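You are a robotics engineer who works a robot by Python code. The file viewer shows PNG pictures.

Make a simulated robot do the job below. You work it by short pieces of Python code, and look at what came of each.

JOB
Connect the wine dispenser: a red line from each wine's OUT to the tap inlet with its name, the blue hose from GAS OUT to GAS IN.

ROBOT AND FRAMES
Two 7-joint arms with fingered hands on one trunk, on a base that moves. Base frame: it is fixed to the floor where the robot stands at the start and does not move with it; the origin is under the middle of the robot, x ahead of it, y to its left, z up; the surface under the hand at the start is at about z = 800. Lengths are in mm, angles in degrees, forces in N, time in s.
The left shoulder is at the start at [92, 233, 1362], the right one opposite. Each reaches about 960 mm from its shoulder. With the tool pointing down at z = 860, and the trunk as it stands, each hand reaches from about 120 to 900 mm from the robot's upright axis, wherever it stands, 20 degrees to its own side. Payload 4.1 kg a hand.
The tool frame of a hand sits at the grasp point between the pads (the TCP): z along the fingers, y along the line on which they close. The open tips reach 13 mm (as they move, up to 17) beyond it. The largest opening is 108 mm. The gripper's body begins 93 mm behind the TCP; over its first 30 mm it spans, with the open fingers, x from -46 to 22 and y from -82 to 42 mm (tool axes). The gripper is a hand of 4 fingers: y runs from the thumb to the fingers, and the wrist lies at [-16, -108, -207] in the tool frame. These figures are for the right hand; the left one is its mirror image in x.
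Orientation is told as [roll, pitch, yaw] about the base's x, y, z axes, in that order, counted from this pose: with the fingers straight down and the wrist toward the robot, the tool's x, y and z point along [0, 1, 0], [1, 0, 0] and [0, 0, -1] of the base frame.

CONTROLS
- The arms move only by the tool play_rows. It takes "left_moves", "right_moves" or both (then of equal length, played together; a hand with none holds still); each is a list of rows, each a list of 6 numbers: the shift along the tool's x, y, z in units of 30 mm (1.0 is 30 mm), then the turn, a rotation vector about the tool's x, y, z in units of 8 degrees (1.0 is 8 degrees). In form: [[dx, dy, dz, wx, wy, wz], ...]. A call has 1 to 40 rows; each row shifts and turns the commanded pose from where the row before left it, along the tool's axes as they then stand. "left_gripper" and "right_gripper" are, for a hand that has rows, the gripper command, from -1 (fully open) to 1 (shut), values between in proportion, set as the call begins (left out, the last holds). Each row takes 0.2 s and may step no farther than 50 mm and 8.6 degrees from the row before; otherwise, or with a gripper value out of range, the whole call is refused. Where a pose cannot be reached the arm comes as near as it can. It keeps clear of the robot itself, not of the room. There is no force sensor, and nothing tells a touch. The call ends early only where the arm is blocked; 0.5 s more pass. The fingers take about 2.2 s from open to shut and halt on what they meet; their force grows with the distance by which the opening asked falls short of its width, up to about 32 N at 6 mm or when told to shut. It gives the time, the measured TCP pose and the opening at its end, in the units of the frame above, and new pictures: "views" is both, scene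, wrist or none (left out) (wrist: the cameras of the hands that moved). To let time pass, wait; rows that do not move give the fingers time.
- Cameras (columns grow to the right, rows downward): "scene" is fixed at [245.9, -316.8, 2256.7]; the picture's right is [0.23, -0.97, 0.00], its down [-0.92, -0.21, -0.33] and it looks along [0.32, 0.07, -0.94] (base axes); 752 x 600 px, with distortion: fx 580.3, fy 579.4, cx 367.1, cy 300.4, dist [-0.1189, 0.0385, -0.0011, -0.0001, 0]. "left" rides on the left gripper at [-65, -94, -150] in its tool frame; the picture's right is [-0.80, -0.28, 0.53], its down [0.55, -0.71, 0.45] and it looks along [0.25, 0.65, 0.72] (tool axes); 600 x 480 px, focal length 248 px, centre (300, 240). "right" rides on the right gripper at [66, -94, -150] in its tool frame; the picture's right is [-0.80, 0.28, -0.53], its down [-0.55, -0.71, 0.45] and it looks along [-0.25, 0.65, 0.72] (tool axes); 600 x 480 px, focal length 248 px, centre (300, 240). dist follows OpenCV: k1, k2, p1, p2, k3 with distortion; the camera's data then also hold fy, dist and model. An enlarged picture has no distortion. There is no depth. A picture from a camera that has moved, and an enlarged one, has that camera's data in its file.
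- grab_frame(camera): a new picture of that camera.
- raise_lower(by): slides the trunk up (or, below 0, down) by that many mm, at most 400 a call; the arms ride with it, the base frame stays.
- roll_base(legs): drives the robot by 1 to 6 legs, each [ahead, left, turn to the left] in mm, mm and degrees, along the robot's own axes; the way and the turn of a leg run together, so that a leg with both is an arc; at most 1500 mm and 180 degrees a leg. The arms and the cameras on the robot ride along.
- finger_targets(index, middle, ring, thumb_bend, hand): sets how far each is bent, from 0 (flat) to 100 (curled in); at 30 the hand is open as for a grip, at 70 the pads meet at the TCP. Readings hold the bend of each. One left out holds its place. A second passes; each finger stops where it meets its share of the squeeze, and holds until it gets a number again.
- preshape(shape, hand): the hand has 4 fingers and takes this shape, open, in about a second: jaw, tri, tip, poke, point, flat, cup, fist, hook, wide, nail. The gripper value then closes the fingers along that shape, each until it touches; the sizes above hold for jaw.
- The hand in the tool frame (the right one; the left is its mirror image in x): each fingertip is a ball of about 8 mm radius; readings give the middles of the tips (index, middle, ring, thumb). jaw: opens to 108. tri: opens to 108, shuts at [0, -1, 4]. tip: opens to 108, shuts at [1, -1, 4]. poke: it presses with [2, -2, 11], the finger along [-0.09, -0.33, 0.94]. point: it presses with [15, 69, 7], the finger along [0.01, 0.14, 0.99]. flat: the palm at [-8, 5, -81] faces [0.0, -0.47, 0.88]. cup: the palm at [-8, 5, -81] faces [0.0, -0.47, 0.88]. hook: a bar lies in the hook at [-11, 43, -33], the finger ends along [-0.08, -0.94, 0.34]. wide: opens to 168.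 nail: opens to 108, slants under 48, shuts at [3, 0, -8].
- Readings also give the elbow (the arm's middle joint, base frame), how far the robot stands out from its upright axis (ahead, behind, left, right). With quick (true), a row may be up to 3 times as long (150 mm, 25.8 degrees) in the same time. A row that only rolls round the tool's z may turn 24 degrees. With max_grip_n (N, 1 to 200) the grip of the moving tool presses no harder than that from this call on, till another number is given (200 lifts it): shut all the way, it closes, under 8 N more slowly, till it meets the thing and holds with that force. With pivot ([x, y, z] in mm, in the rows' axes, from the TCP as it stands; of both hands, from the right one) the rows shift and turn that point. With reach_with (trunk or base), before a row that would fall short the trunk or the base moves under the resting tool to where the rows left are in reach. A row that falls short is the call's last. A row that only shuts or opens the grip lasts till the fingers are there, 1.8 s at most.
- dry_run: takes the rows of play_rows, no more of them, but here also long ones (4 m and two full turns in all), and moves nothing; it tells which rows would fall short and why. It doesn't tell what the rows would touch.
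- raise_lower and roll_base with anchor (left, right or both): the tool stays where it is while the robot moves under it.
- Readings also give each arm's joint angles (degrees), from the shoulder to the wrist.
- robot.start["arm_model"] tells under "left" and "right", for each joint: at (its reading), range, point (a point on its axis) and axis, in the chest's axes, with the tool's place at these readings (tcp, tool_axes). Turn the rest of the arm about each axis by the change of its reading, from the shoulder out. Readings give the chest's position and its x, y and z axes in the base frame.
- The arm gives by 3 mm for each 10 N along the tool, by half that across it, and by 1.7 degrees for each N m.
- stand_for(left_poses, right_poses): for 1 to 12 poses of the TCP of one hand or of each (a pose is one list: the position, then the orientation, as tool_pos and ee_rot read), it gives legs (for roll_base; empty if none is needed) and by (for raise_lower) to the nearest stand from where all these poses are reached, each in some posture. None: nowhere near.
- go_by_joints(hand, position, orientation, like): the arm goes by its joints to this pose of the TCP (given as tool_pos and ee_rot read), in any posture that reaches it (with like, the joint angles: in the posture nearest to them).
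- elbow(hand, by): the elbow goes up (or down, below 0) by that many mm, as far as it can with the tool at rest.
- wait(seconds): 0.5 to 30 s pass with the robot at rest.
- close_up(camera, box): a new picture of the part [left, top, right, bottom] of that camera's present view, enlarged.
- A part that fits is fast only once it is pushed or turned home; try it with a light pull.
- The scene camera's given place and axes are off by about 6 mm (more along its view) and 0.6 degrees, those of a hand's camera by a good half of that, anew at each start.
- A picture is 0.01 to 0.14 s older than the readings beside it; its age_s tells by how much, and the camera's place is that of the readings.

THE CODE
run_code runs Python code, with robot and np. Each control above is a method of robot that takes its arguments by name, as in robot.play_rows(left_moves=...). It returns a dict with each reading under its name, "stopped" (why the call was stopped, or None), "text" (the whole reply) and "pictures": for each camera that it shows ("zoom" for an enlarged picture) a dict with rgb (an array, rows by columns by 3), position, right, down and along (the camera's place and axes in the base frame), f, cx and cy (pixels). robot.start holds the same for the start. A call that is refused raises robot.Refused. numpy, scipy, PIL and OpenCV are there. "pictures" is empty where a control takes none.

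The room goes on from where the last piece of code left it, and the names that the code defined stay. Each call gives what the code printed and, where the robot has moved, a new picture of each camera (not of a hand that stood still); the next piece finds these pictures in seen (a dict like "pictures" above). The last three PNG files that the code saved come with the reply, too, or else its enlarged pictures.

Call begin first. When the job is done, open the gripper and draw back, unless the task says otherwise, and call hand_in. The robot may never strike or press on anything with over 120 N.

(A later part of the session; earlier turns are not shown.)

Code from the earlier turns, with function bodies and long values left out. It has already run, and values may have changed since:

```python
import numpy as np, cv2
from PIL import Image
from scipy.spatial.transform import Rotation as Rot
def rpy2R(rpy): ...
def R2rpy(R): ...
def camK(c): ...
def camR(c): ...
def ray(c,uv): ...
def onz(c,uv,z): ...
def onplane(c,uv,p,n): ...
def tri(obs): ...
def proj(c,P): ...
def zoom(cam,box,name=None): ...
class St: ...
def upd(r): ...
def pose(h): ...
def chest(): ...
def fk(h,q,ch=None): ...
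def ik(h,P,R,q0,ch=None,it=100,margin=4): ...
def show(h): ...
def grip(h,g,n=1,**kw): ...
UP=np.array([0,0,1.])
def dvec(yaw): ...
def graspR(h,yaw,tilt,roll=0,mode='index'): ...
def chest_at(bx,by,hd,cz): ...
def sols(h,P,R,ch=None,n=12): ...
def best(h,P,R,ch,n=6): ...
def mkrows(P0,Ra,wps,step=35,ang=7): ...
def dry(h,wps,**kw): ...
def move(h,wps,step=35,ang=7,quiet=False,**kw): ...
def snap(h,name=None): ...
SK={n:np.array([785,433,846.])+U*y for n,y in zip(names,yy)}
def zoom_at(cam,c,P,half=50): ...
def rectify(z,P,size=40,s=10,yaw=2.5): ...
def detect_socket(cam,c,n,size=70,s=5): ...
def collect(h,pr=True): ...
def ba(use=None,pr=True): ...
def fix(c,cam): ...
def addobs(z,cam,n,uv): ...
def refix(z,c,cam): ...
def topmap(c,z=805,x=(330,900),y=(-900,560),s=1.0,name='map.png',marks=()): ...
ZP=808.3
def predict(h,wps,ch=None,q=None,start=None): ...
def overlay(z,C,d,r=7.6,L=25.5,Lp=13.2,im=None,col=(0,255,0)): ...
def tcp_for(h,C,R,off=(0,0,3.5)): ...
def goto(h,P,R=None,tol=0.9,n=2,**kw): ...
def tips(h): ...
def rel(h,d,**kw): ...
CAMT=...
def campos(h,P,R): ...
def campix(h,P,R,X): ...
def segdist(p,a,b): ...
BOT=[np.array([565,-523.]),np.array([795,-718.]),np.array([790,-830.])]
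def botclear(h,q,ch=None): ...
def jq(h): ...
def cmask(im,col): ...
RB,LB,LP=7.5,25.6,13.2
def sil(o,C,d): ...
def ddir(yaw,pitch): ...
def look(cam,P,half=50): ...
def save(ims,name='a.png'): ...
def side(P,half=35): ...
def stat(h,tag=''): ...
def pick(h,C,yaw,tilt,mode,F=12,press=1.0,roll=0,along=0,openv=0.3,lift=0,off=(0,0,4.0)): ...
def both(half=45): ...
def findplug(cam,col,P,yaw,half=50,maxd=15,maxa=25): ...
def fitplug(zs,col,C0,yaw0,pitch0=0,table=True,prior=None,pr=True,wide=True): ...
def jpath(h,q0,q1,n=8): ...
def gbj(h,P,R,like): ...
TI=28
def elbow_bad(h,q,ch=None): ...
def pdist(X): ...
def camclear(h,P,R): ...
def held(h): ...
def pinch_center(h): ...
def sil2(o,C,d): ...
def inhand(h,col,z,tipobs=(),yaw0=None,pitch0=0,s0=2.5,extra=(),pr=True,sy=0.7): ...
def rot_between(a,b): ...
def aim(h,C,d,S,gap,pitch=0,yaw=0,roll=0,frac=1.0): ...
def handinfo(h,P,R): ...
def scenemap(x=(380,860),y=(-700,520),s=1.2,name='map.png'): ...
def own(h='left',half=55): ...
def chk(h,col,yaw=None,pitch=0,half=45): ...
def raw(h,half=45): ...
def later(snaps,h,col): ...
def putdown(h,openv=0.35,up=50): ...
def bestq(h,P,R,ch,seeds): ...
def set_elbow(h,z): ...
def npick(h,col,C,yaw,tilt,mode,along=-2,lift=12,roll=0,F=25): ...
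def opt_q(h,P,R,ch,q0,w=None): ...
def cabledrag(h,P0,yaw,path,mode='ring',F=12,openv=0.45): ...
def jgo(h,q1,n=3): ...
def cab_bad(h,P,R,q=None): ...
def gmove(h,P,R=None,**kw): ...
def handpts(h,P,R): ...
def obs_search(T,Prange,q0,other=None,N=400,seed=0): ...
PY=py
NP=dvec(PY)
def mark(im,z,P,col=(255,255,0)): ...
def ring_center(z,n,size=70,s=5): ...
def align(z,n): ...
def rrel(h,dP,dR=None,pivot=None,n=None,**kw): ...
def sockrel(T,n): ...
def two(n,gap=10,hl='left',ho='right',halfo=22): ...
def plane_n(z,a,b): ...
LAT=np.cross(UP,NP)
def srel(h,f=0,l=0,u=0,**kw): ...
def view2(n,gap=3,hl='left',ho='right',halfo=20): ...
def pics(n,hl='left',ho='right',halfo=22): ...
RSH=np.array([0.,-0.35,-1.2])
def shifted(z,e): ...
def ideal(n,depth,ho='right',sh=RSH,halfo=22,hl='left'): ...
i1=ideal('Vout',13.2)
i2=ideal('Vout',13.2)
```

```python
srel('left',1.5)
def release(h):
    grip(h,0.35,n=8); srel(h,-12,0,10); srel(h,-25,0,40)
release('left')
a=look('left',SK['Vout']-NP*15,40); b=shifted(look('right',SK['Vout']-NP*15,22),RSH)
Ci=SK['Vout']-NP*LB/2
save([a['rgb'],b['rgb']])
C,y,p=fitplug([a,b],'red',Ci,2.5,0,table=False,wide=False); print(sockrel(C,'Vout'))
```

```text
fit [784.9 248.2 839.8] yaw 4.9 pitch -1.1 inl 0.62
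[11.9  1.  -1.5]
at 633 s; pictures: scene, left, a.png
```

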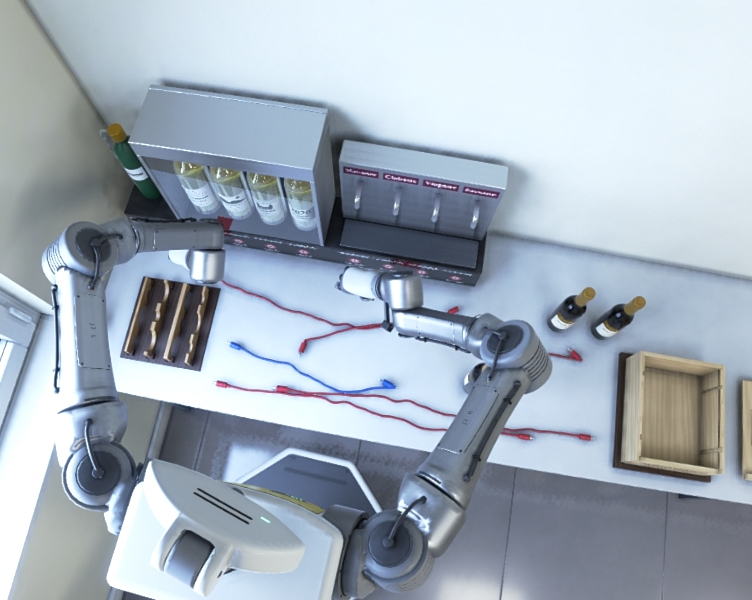

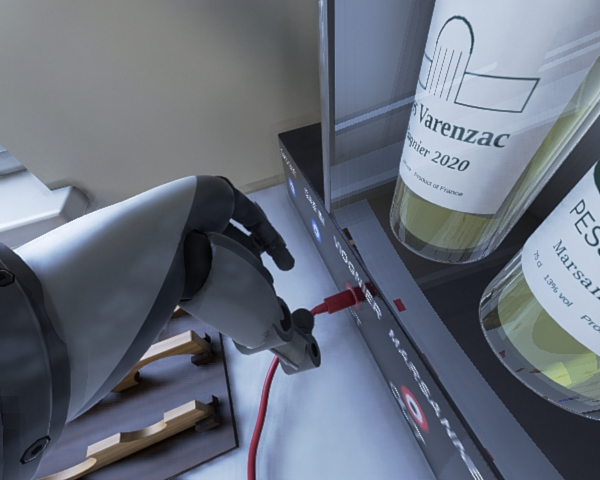

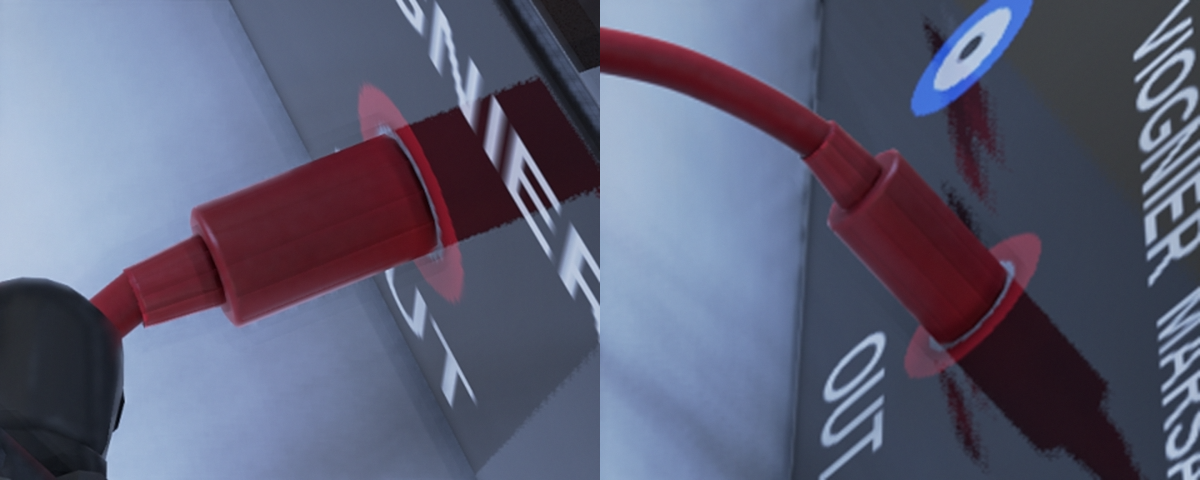

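```python
CAPS={'left':1,'right':None}
def armpts(h,q,ch=None):
    p,r,pts,axs=fk(h,q,ch); return p,r,pts,axs
def capinfo(h,q=None):
    q=jq(h) if q is None else q; p,r,pts,axs=fk(h,q); a=axs[5]*CAPS[h]; c=pts[5]+a*108
    return c,pdist(c)-45*np.sqrt(max(0,1-(a@NP)**2))
cs=fix(snap('scene'),'scene'); p,r,pts,axs=fk('right',jq('right'))
z=look('scene',pts[5],62); im=z['rgb'].copy(); mark(im,z,pts[5],(255,0,0)); mark(im,z,pts[5]+axs[5]*108,(0,255,0)); mark(im,z,pts[5]-axs[5]*108,(0,0,255))
gmove('right',(660,-220,1000),rpy2R([-5,-5,70]))
gmove('right',(600,-380,1200),rpy2R([0,-5,70]))
gmove('left',(680,190,920),graspR('left',20,TI))
gmove('left',(540,50,900),graspR('left',65,TI))
c=fix(snap('left'),'left'); m=topmap(c,ZP,x=(420,680),y=(-40,220),s=2.3,name=None)
save([cv2.resize(im,(750,m.shape[0])),m])
```

```text
right at [ 661.6 -221.5 1000.7] err [ 1.6 -1.5  0.7] w 35.5 q [  84.   56. -112.  115.   35.  -15.   45.] elb [478.2, -602.4, 1371.9] bot 221 t 635.1
right at [ 598.3 -378.9 1200.3] err [-1.7  1.1  0.3] w 35.5 q [ 128.   82. -148.  116.  -12.   28.   98.] elb [318.8, -671.5, 1550.9] bot 206 t 640.2
left at [681.5 189.6 920.1] err [ 1.5 -0.4  0.1] w 34.7 q [  86.   44. -119.   88. -113.   80.   12.] elb [516.1, 236.3, 1357.1] bot 563 t 642.6
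left at [542.5  48.2 899.8] err [ 2.5 -1.8 -0.2] w 34.7 q [  78.   30. -108.   82.  -84.   96.   53.] elb [532.6, 163.4, 1277.2] bot 414 t 646.1
at 646 s; pictures: scene, right, left, a.png
```

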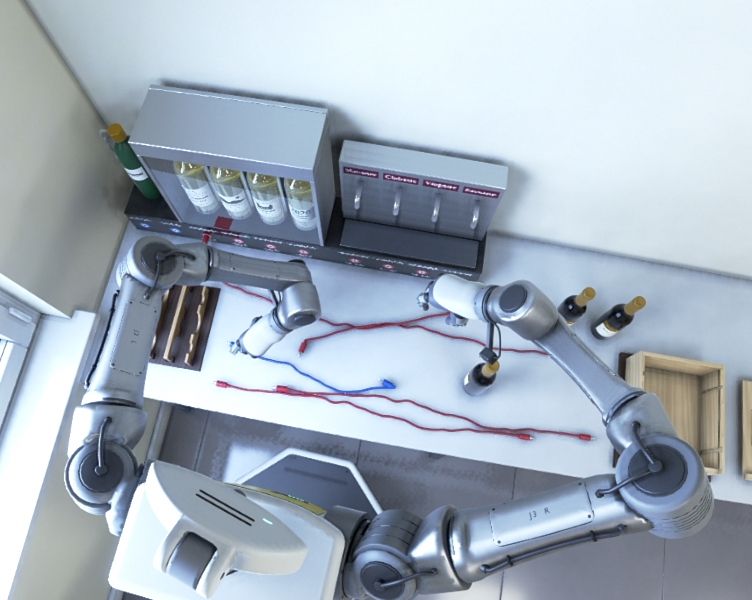

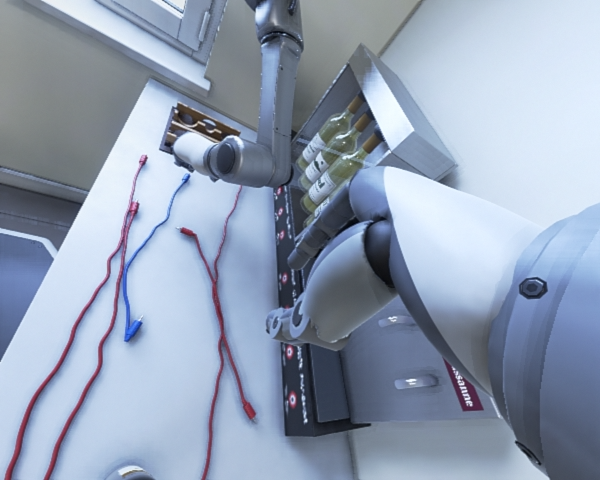

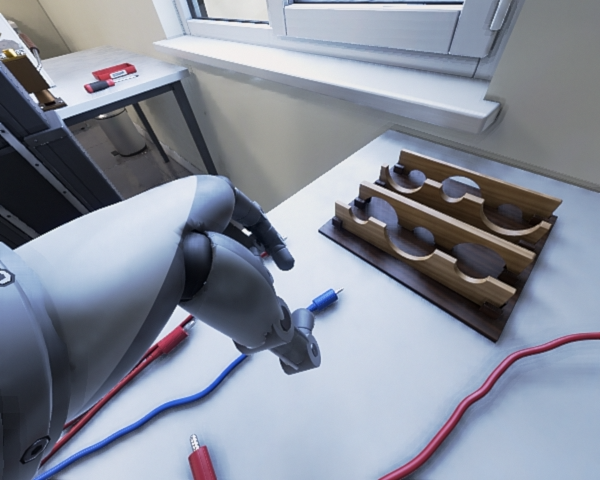

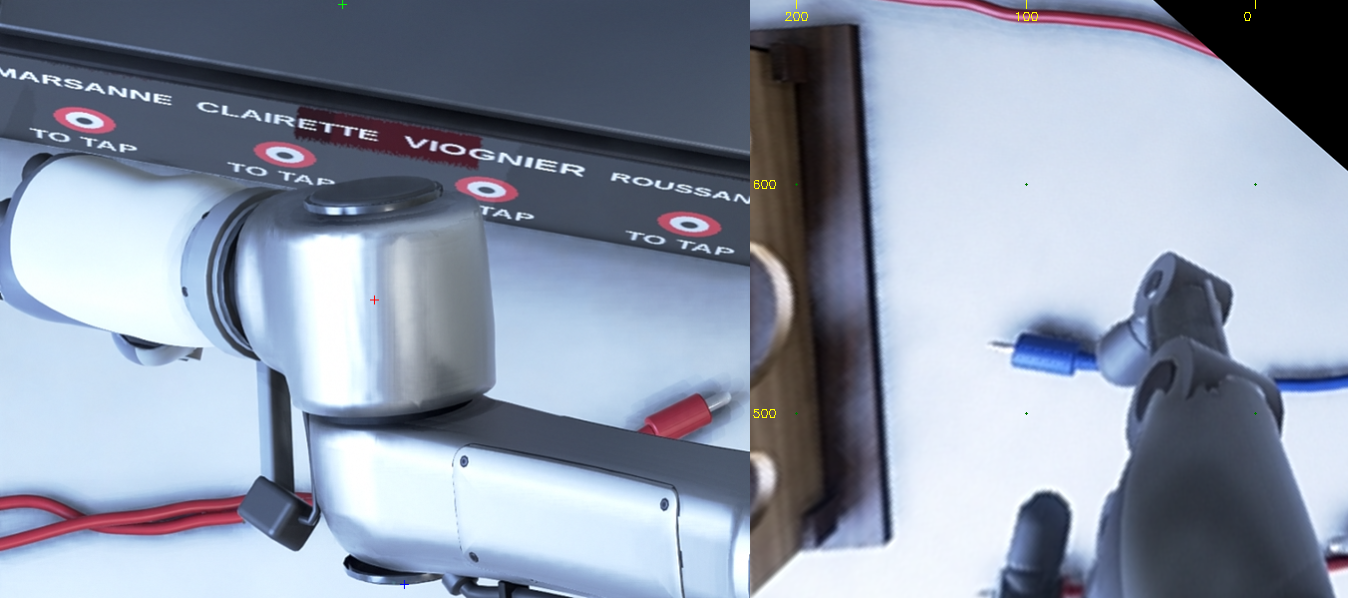

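```python
CAPS['right']=-1
def armsegs(h,q,ch=None):
    p,r,pts,axs=fk(h,q,ch); a=axs[5]*CAPS[h]
    return [(pts[1],pts[3]),(pts[3],pts[4]),(pts[4]+a*40,pts[5]+a*70),(pts[5]-a*10,pts[5]+a*70),(pts[5],pts[6]),(pts[6],p),(pts[6],p+r@CAMT[h][0])]
def botclear(h,q,ch=None):
    return min(segdist(np.r_[b,z],a,c)-rad for b in BOT for z,rad in[(1040,15),(980,15),(940,33),(880,33),(820,33)] for a,c in armsegs(h,q,ch))
_eb=elbow_bad
def elbow_bad(h,q,ch=None):
    b=_eb(h,q,ch)
    if b: return b
    c,cl=capinfo(h,q)
    if -125<c[1]<355 and c[2]<1360 and cl<8: return 'cap %.0f'%cl
    return None
B1,yb,im=findplug('left','blue',(526,92,ZP),80)
npick('left','blue',B1,yb,TI,'index',along=-3)
SN=[raw('left')]
for P,yaw in [((600,110,850),60),((650,170,888),50),((690,280,890),38),((715,370,885),22),((735,420,850),10)]:
    gmove('left',P,graspR('left',yaw,TI+2),step=18); SN.append(raw('left')); print('cap',capinfo('left')); assert held('left')>21
A=[]; C,d=later(SN,'left','blue')
save(A)
```

```text
fit [526.6  90.8 808.3] yaw 81.2 pitch 0.0 inl 0.63
left at [526.9  90.4 837.1] err [ 0.3 -0.5  1.1] w 34.7 q [  69.   32. -108.   73.  -81.   91.   55.] elb [512.1, 196.3, 1226.9] bot 457 t 647.7
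left at [526.3  91.2 809.1] err [-0.3  0.3  2.1] ang 0.4 w 34.7 q [  67.   30. -109.   69.  -82.   89.   53.] elb [505.5, 187.3, 1209.8] t 649.8
closed t 653.2 pos [526.4  90.  800.5] w 12.5 idx [-2.7 11.7 -7. ] mid [  8.9  -3.3 -61.5] thb [ -0.8 -14.6 -10.6] bend [73.0, 100.0, 100.0, 30.0]
held 25.5
left at [600.9 108.6 849.4] err [ 0.9 -1.4 -0.6] w 9.9 q [  75.   29. -112.   70.  -91.   92.   38.] elb [525.7, 169.0, 1254.3] bot 450 t 656.9
cap (array([ 724.7,    8.6, 1031.1]), np.float64(61.24607690864751))
left at [650.5 169.8 888.2] err [ 0.5 -0.2  0.2] w 10.5 q [  79.   36. -115.   73.  -97.   90.   26.] elb [525.6, 204.1, 1299.3] bot 516 t 659.1
cap (array([ 746. ,   62.3, 1085.6]), np.float64(36.9487637251888))
left at [690.2 280.1 889.9] err [ 0.2  0.1 -0.1] w 11.0 q [  80.   46. -119.   73. -107.   80.   11.] elb [501.0, 260.4, 1320.9] bot 624 t 661.7
cap (array([ 749. ,  168.7, 1105.7]), np.float64(26.009141938209044))
left at [713.8 370.3 887.8] err [-1.2  0.3  2.8] w 10.9 q [  79.   54. -123.   73. -118.   64.   -1.] elb [475.4, 308.9, 1338.8] bot 724 t 664.0
cap (array([ 726.7,  262.5, 1116.2]), np.float64(42.688240062596925))
left at [736.5 418.7 848.8] err [ 1.5 -1.3 -1.2] w 10.1 q [  73.   54. -124.   64. -126.   50.   -9.] elb [464.8, 324.4, 1307.1] bot 779 t 666.1
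cap (array([ 717.9,  319.3, 1084.2]), np.float64(47.99935785594595))
held 25.5 t 655.0 inhand cost 3.1 yaw 78.4 pitch -1.3 C_tool [-2.4 -0.4 -8.5] reltilt 29.2 relyaw -2.9 pinch s -0.3 tip [532.4 115.2 818.3]
held 25.5 t 656.9 inhand cost 2.6 yaw 58.6 pitch 3.5 C_tool [-3.  -0.8 -5. ] reltilt 26.8 relyaw -1.5 pinch s -2.4 tip [615.2 130.4 856.8]
held 25.5 t 659.1 inhand cost 6.4 yaw 47.0 pitch 9.1 C_tool [-2.9 -0.9 -5.7] reltilt 20.7 relyaw -2.9 pinch s -1.7 tip [668.4 187.8 898.6]
held 25.4 t 661.7 inhand cost 2.5 yaw 36.5 pitch 5.5 C_tool [-2.8 -0.7 -4.6] reltilt 24.5 relyaw -1.2 pinch s -2.9 tip [711.6 295.  897.8]
held 25.4 t 664.0 inhand cost 6.3 yaw 21.2 pitch 7.2 C_tool [-0.5 -1.2 -1.8] reltilt 22.6 relyaw -1.1 pinch s -1.7 tip [737.9 378.3 892.8]
held 23.5 t 666.1 inhand cost 3.2 yaw 11.6 pitch 2.7 C_tool [-2.2 -1.3 -7.1] reltilt 27.5 relyaw 2.0 pinch s -1.3 tip [760.6 422.3 857.3]
at 666 s; pictures: scene, left, a.png
```

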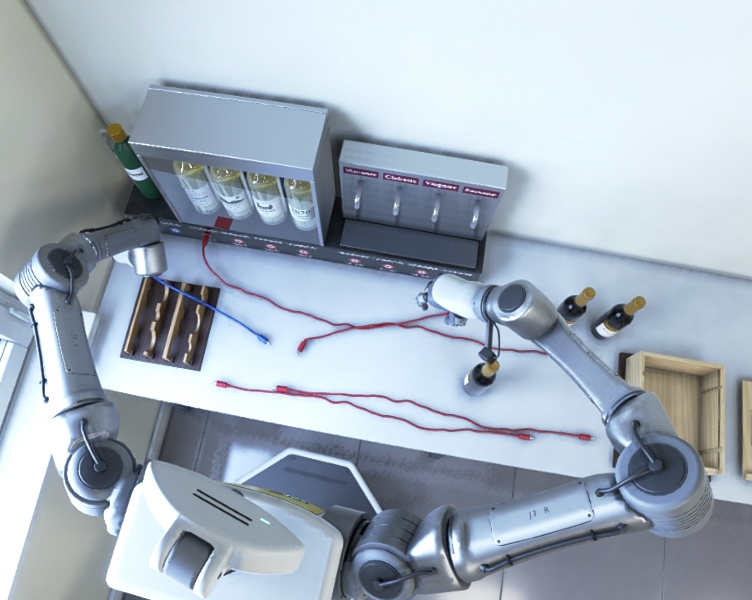

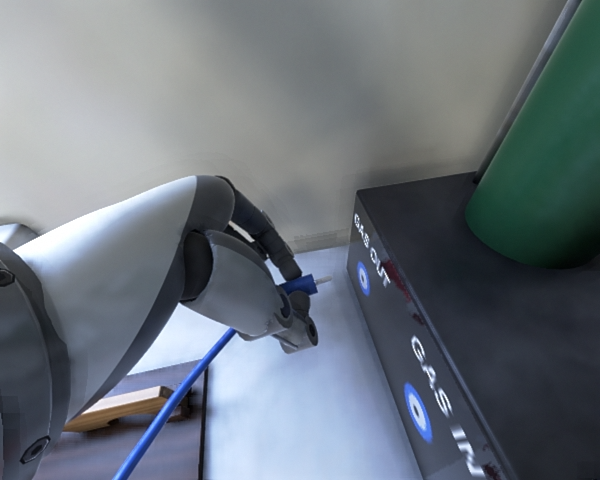

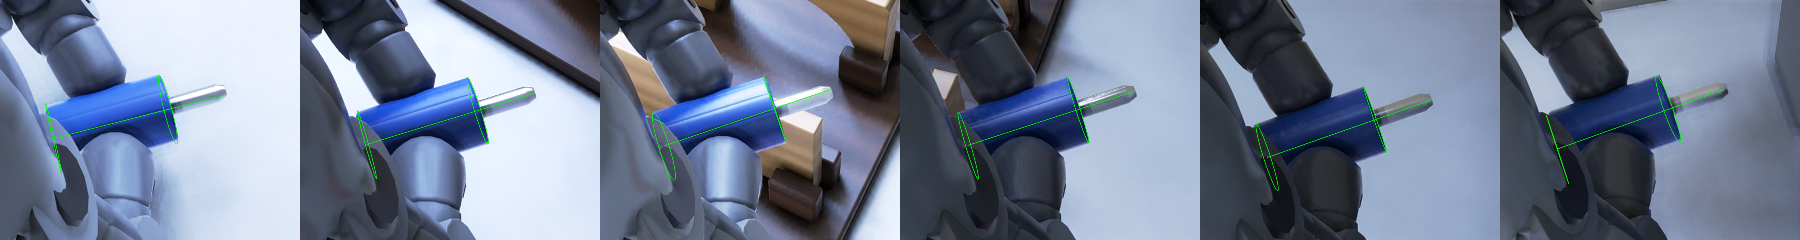

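```python
def prepose(h,n,gap=12,tilt=28,yaw=0):
    R=graspR(h,yaw,tilt); return SK[n]-NP*(25.6+gap)+LAT*0.5+UP*-6.3,R
gmove('left',*prepose('left','gasout',12,28,0),step=10)
gmove('right',(660,-220,1000),rpy2R([-5,-5,70]))
gmove('right',(705,-60,890),rpy2R([-10,-5,83]))
def sview(n,gap=12,halfo=16,hl='left',ho='right'):
    zl,zr=two(n,gap,hl,ho,halfo); save([mark(zl['rgb'].copy(),zl,SK[n]),cv2.resize(mark(zr['rgb'].copy(),zr,SK[n]),(600,480))]); return zl,zr
zl,zr=sview('gasout'); print(zr['rgb'].shape)
```

```text
left at [749.9 427.3 835.5] err [-1.6  0.8  0.5] w 10.3 q [  71.   55. -123.   61. -128.   41.  -18.] elb [456.5, 328.2, 1295.6] bot 778 t 668.0
right at [ 661.2 -219.8 1001.4] err [1.2 0.2 1.4] w 35.5 q [  91.   53. -124.  105.  -16.   -2.   99.] elb [489.7, -578.7, 1406.8] bot 166 t 673.9
right at [707.8 -59.6 891.2] err [2.8 0.4 1.2] w 35.5 q [  80.   25. -116.   75.  -14.    4.   89.] elb [535.8, -434.1, 1280.7] bot 174 t 677.1
  align [0.3 1.2 0.8] q 0.78
  align [-0.7  0.4  0.5] q 0.67
(480, 600, 3)
at 677 s; pictures: scene, right, left, a.png
```

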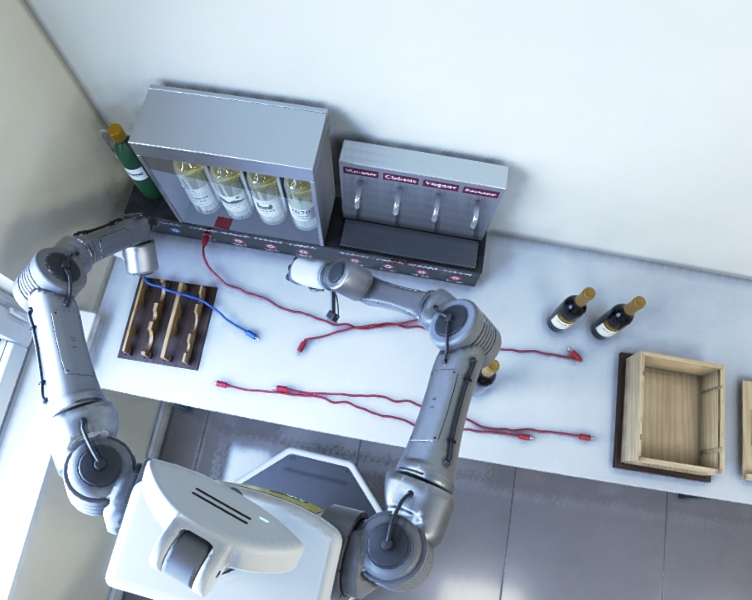

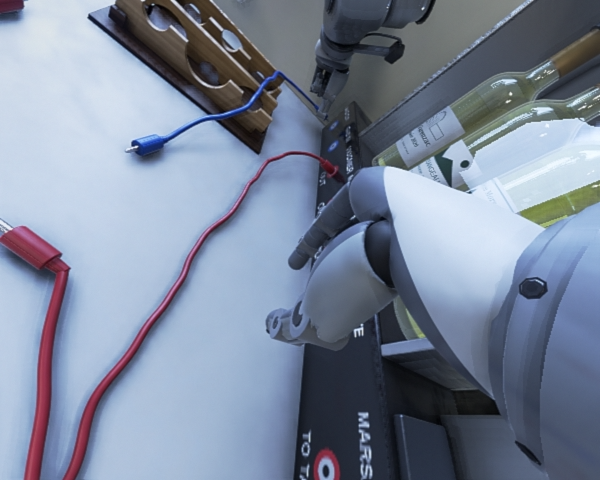

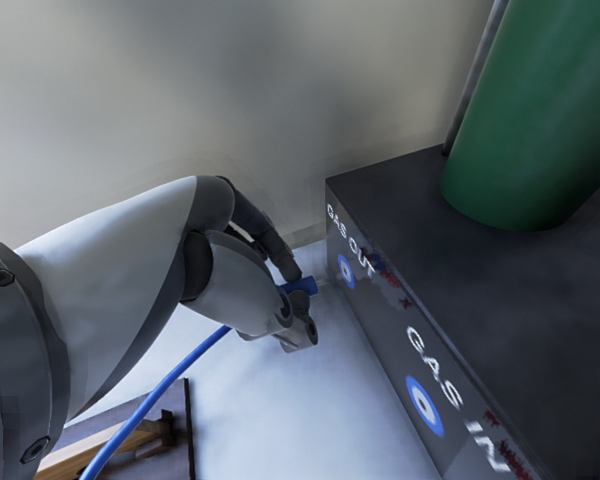

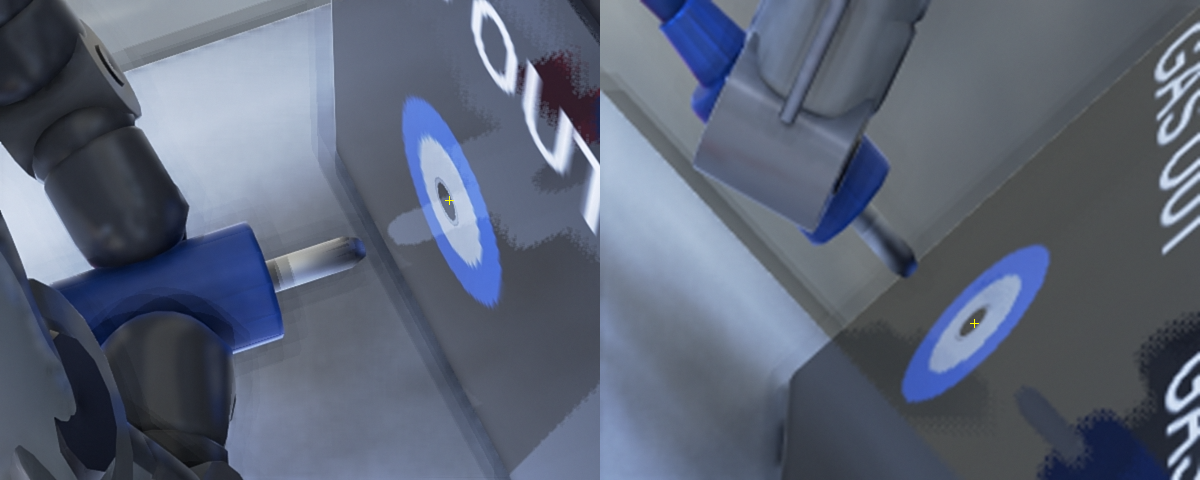

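```python
def stereo(n,zl,zr,tl,bl,tr,br):
    T,e=tri([(zl,tl),(zr,tr)]); d=np.cross(plane_n(zl,tl,bl),plane_n(zr,tr,br)); d/=np.linalg.norm(d); d*=np.sign(d@NP)
    y=np.degrees(np.arctan2(d[1],d[0]))-PY; p=np.degrees(np.arcsin(d[2])); s=sockrel(T,n)
    print('tip gap,left,up',s,e,'yaw %.1f pitch %.1f'%(y,p)); return T,s,y,p
def correct(h,T,s,y,p,gap=2.5,kp=0.7,maxdown=3):
    dp=np.clip(p*kp,-6,maxdown); dy=np.clip(y*kp,-6,6)
    dR=Rot.from_rotvec(LAT*np.radians(dp)-UP*np.radians(dy)).as_matrix()
    srel(h,s[0]-gap,-s[1],-s[2],dR=dR,pivot=T)
def rackpos():
    z=look('scene',(560,280,810),75); m=topmap(z,811,x=(400,720),y=(120,440),s=2.5,name=None); return m
T,s,y,p=stereo('gasout',zl,zr,(366,246),(272,275),(312,271),(72,17))
correct('left',T,s,y,p); handinfo('left',*pose('left')); print(capinfo('left'))
def chk2(n,halfo=16,hl='left',ho='right'):
    a=look(hl,SK[n]-NP*12,45)['rgb']; b=look(ho,SK[n]-NP*10,halfo)['rgb']; save([a,cv2.resize(b,(600,480))])
chk2('gasout')
Image.fromarray(rackpos()[::2,::2]).save('b.png')
```

```text
tip gap,left,up [12.2 -1.4 -1.2] [0.2, 0.2] yaw -4.7 pitch 2.9
  tilt 26.0 yaw 0.5 roll -0.1 {'cam': ([757.0, 333.0, 1002.0], 36), 'pip': ([757.0, 473.0, 853.0], 30), 'mcp': ([736.0, 461.0, 903.0], 51), 'wrist': ([661.0, 314.0, 1017.0], 133)}
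(array([ 732.3,  354.1, 1087.7]), np.float64(28.098638151473473))
at 682 s; pictures: scene, left, a.png, b.png
```

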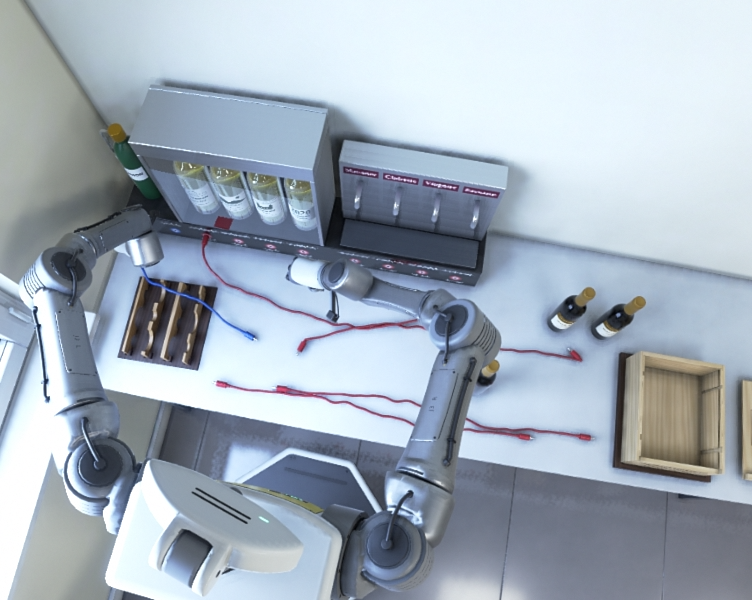

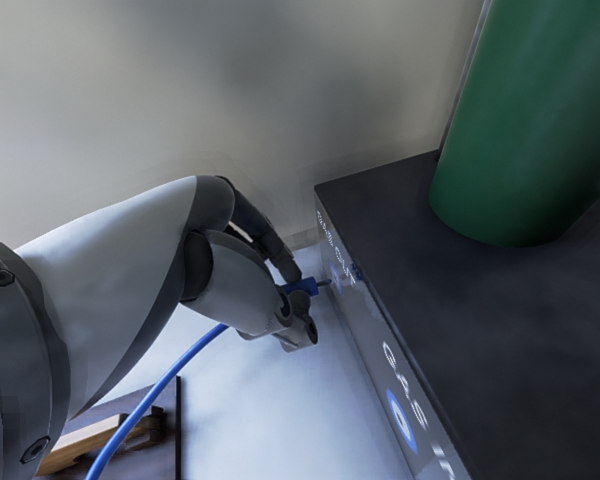

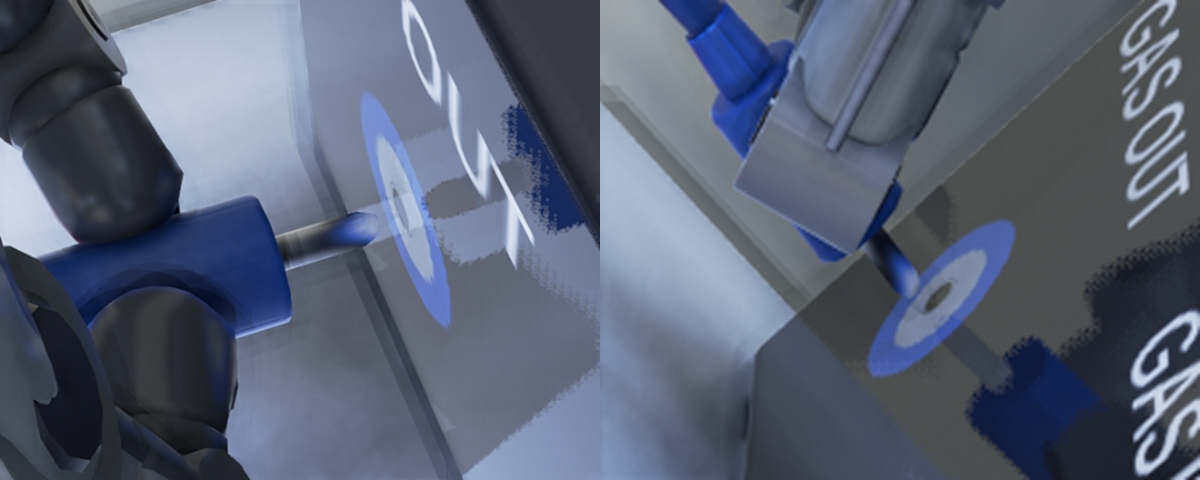

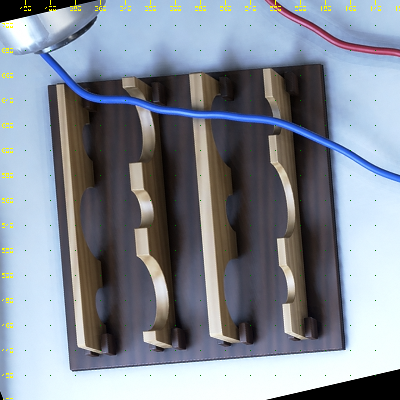

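```python
def aclick(z,n,uv):
    o,v=ray(z,uv); e=SK[n]-o; e=e-v*(e@v); return shifted(z,e)
def chk2(n,halfo=16,hl='left',ho='right',save_=True):
    a=look(hl,SK[n]-NP*12,45); b=look(ho,SK[n]-NP*10,halfo); save([a['rgb'],cv2.resize(b['rgb'],(600,480))]); return a,b
def st2(n,a,b,hl_,tl,bl,hr,tr,br):
    return stereo(n,aclick(a,n,hl_),aclick(b,n,hr),tl,bl,tr,br)
a,b=chk2('gasout')
T,s,y,p=st2('gasout',a,b,(401,207),(378,224),(283,251),(337,296),(314,293),(107,22))
correct('left',T,s,y,p,gap=1.5)
a,b=chk2('gasout')
```

```text
tip gap,left,up [ 2.7  0.  -2.1] [0.1, 0.1] yaw 0.0 pitch -4.3
at 687 s; pictures: scene, a.png
```

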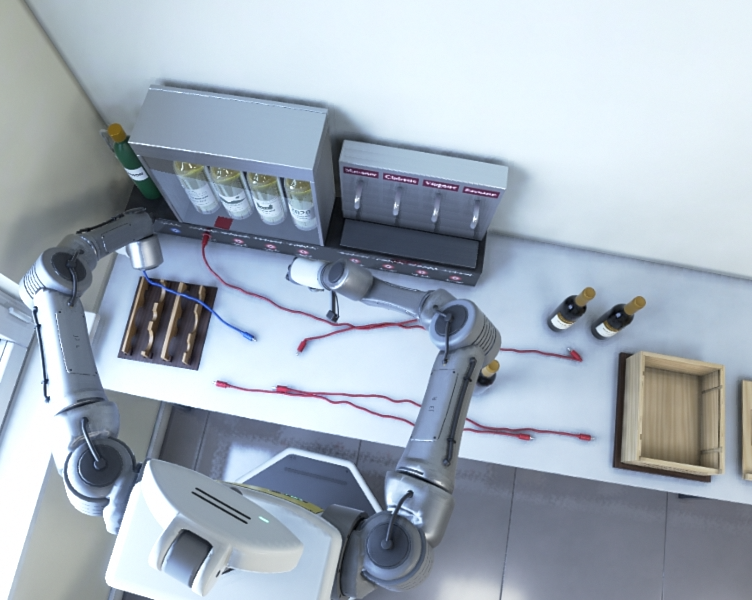

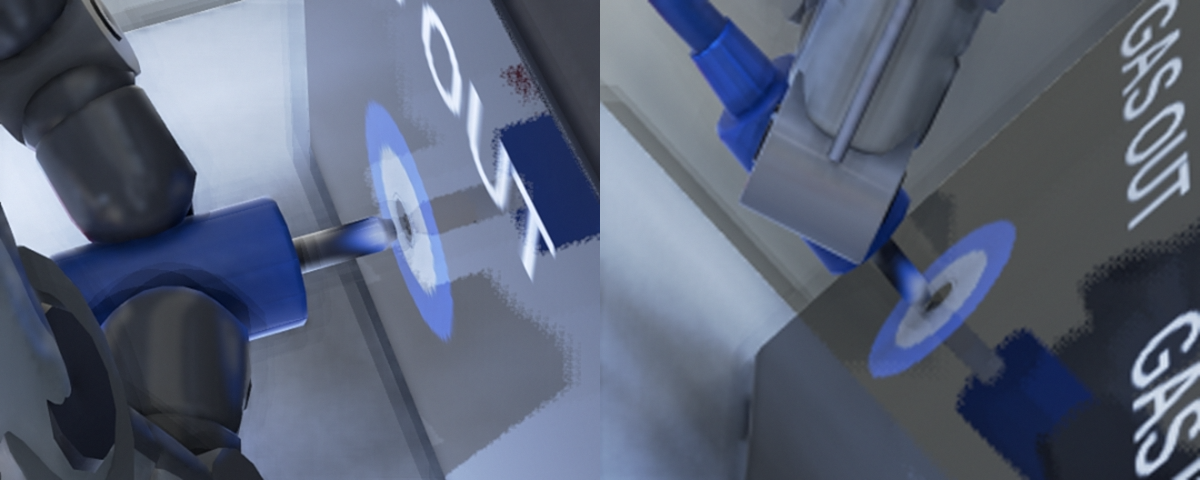

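```python
T,s,y,p=st2('gasout',a,b,(404,222),(392,229),(298,254),(337,296),(324,301),(112,38))
srel('left',0,-s[1],-s[2]+0.2)
i0=pics('gasout',halfo=16)
srel('left',7); print(sockrel(pose('left')[0],'gasout'),held('left'))
save([i0,pics('gasout',halfo=16)])
```

```text
tip gap,left,up [ 0.8  0.6 -2. ] [0.3, 0.3] yaw 0.2 pitch -3.0
[20.5 -0.9 -1. ] 22.5
at 691 s; pictures: scene, left, a.png
```

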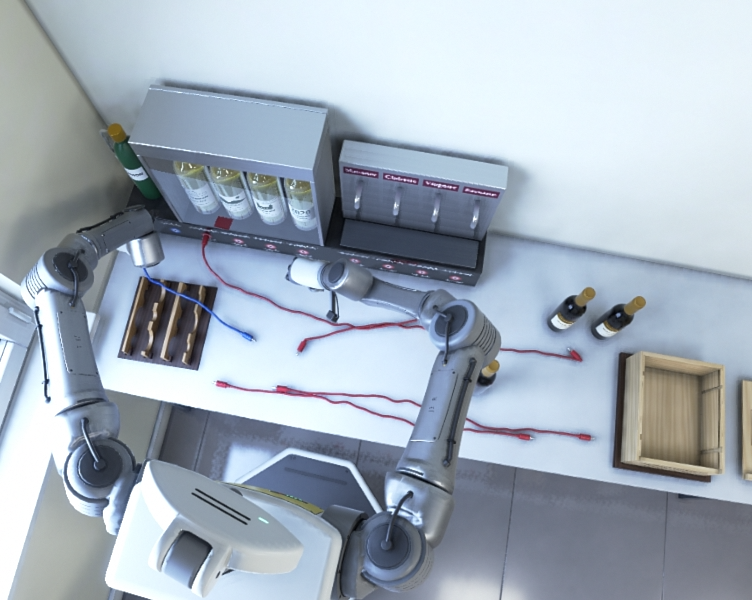

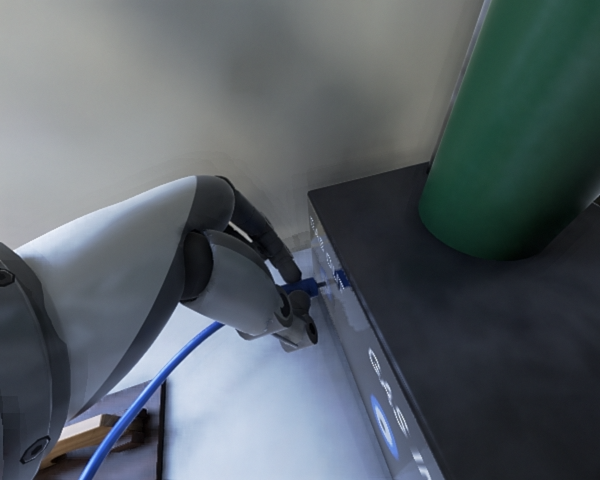

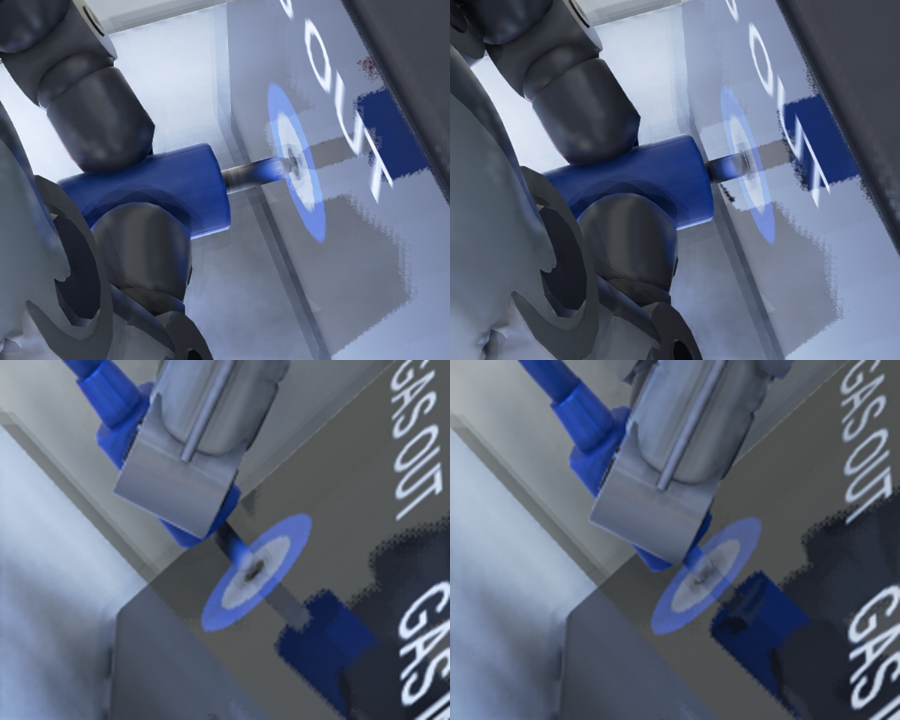

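```python
def gap(h,n): return sockrel(pose(h)[0],n)[0]
def push(h,n,total,step=2.5,maxlag=4.0,lag0=0):
    g0=gap(h,n); cmd=-lag0; out=[]
    while cmd<total-0.1:
        s=min(step,total-cmd); srel(h,s); cmd+=s; lag=cmd+2*lag0-(g0-gap(h,n)); out.append((round(gap(h,n),1),round(lag,1)))
        if lag>=maxlag: break
    print('push (gap,lag)',[(float(a),float(b)) for a,b in out],'held %.1f'%held(h)); return lag
srel('left',0,0,-2)
lag=push('left','gasout',11)
save([pics('gasout',halfo=16)])
```

```text
push (gap,lag) [(19.6, 1.4), (17.8, 2.1), (17.6, 4.4)] held 22.8
at 694 s; pictures: scene, left, a.png
```

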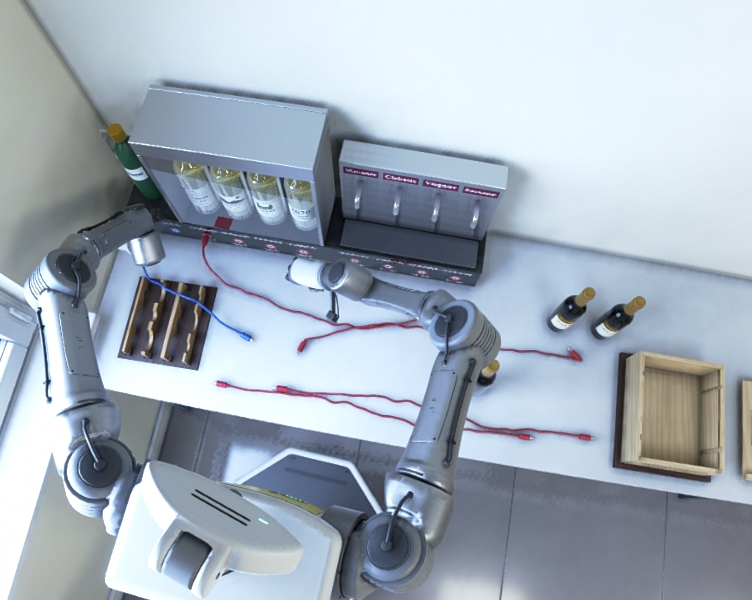

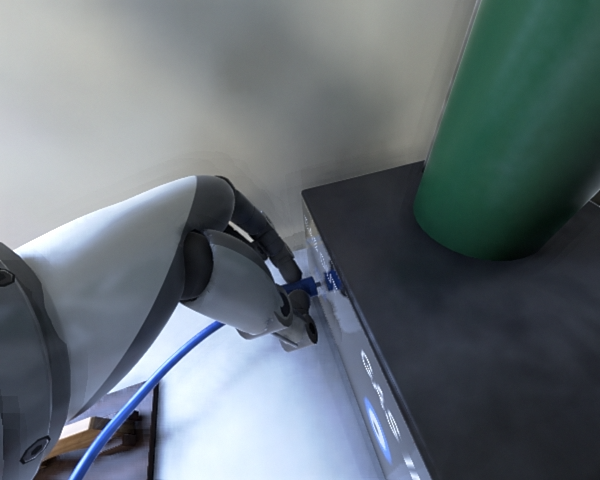

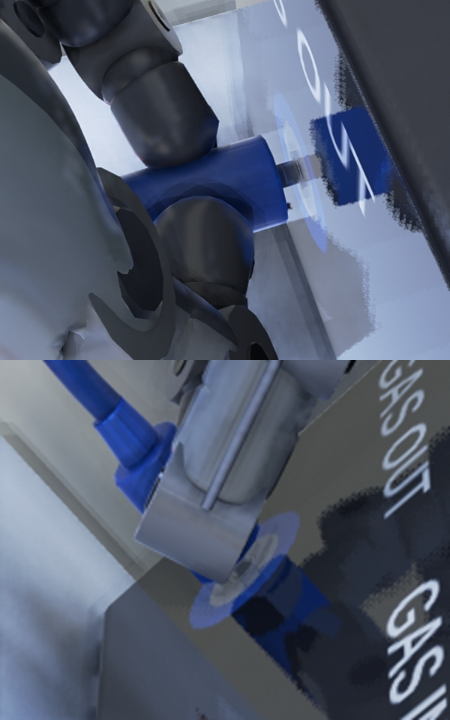

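```python
G=[]
for i in range(2):
    srel('left',2); print(sockrel(pose('left')[0],'gasout'),held('left')); G.append(pics('gasout',halfo=16))
save(G); print(capinfo('left'))
```

```text
[13.1  0.3 -3.3] 22.799999999999997
[12.9  1.  -2. ] 22.799999999999997
(array([ 736.8,  351.2, 1083.7]), np.float64(23.172611022783848))
at 695 s; pictures: scene, left, a.png
```

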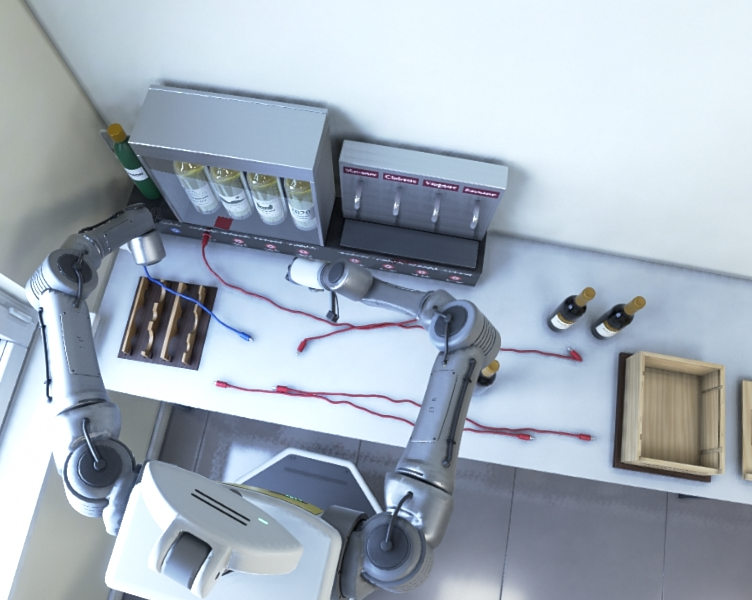

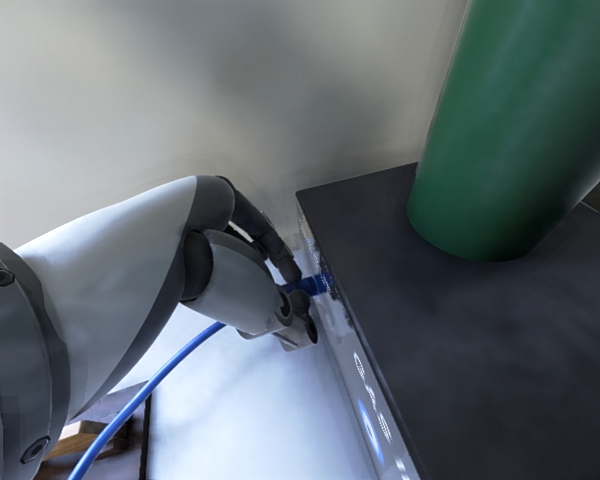

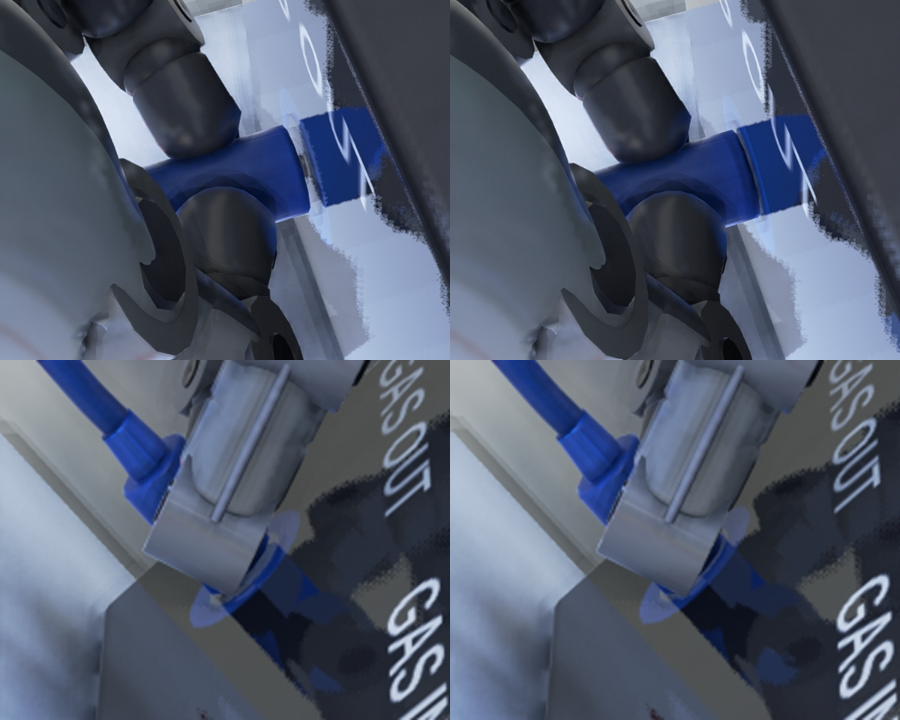

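```python
srel('left',1.5); print(gap('left','gasout')); srel('left',-5); print(gap('left','gasout'))
grip('left',0.5,n=8); srel('left',-6,0,14); srel('left',-20,-5,40); grip('left',0.35,n=4)
a=look('left',SK['gasout']-NP*15,40); b=look('right',SK['gasout']-NP*15,18); save([a['rgb'],b['rgb']])
gmove('right',(660,-220,1000),rpy2R([-5,-5,70]))
gmove('right',(620,-340,1120),rpy2R([0,-5,70]))
cs=fix(snap('scene'),'scene'); print(onz(cs,(247,337),ZP))
wps=[((690,330,950),graspR('left',-10,TI)),((620,150,950),graspR('left',-70,TI)),((575,60,900),graspR('left',-125,TI)),((560,50,800),graspR('left',-125,TI)),((600,100,880),graspR('left',-105,TI)),((660,190,970),graspR('left',-60,TI)),((700,280,940),graspR('left',-25,TI)),((750,338,836),graspR('left',0,TI))]
predict('left',wps); print(dry('left',wps)[:400])
```

```text
12.811160539225659
12.915390787466068
right at [ 660.2 -217.6  997.9] err [ 0.2  2.4 -2.1] w 35.5 q [  91.   53. -124.  106.  -12.   -3.   95.] elb [494.6, -576.5, 1405.1] bot 161 t 705.5
right at [ 619.3 -340.8 1119.9] err [-0.7 -0.8 -0.1] w 35.5 q [ 108.   75. -134.  114.  -12.   18.   95.] elb [382.9, -663.5, 1500.0] bot 191 t 709.5
[556.   66.4 808.3]
  pred [690. 330. 950.] e 0.000 q [  88.   67. -126.   98. -140.   57.  -10.] elb [ 427.  360. 1407.] wr [ 561.  243. 1125.]
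  pred [620. 150. 950.] e 0.000 q [  62.   80.  -92.  118. -160.   36.  -56.] elb [ 342.  427. 1348.] wr [ 480.  218. 1125.]
  pred [575.  60. 900.] e 0.000 q [  81.   62. -121.  100. -159.  -10.  -83.] elb [ 448.  344. 1367.] wr [ 550.  213. 1075.]
  pred [560.  50. 800.] e 0.000 q [  65.   55. -113.   89. -160.  -10.  -89.] elb [ 445.  336. 1270.] wr [535. 203. 975.]
  pred [600. 100. 880.] e 0.000 q [  67.   69. -107.   99. -150.    1.  -86.] elb [ 399.  389. 1325.] wr [ 524.  236. 1055.]
  pred [660. 190. 970.] e 0.000 q [  53.   81.  -76.  112. -148.   40.  -65.] elb [ 321.  438. 1329.] wr [ 510.  232. 1145.]
  pred [700. 280. 940.] e 0.000 q [  49.   74.  -70.  102. -151.   63.  -44.] elb [ 342.  423. 1289.] wr [ 553.  229. 1115.]
  pred [750. 338. 836.] e 0.000 q [  47.   56.  -68.   72. -153.   68.  -34.] elb [ 395.  358. 1203.] wr [ 638.  230. 1011.]
every row is in reach
left fingertips at the last pose, as now bent (base frame): [[748.0, 364.0, 843.0], [719.0, 334.0, 876.0], [699.0, 330.0, 876.0], [746.0, 313.0, 843.0]]
at 710 s; pictures: scene, right, left, a.png
```

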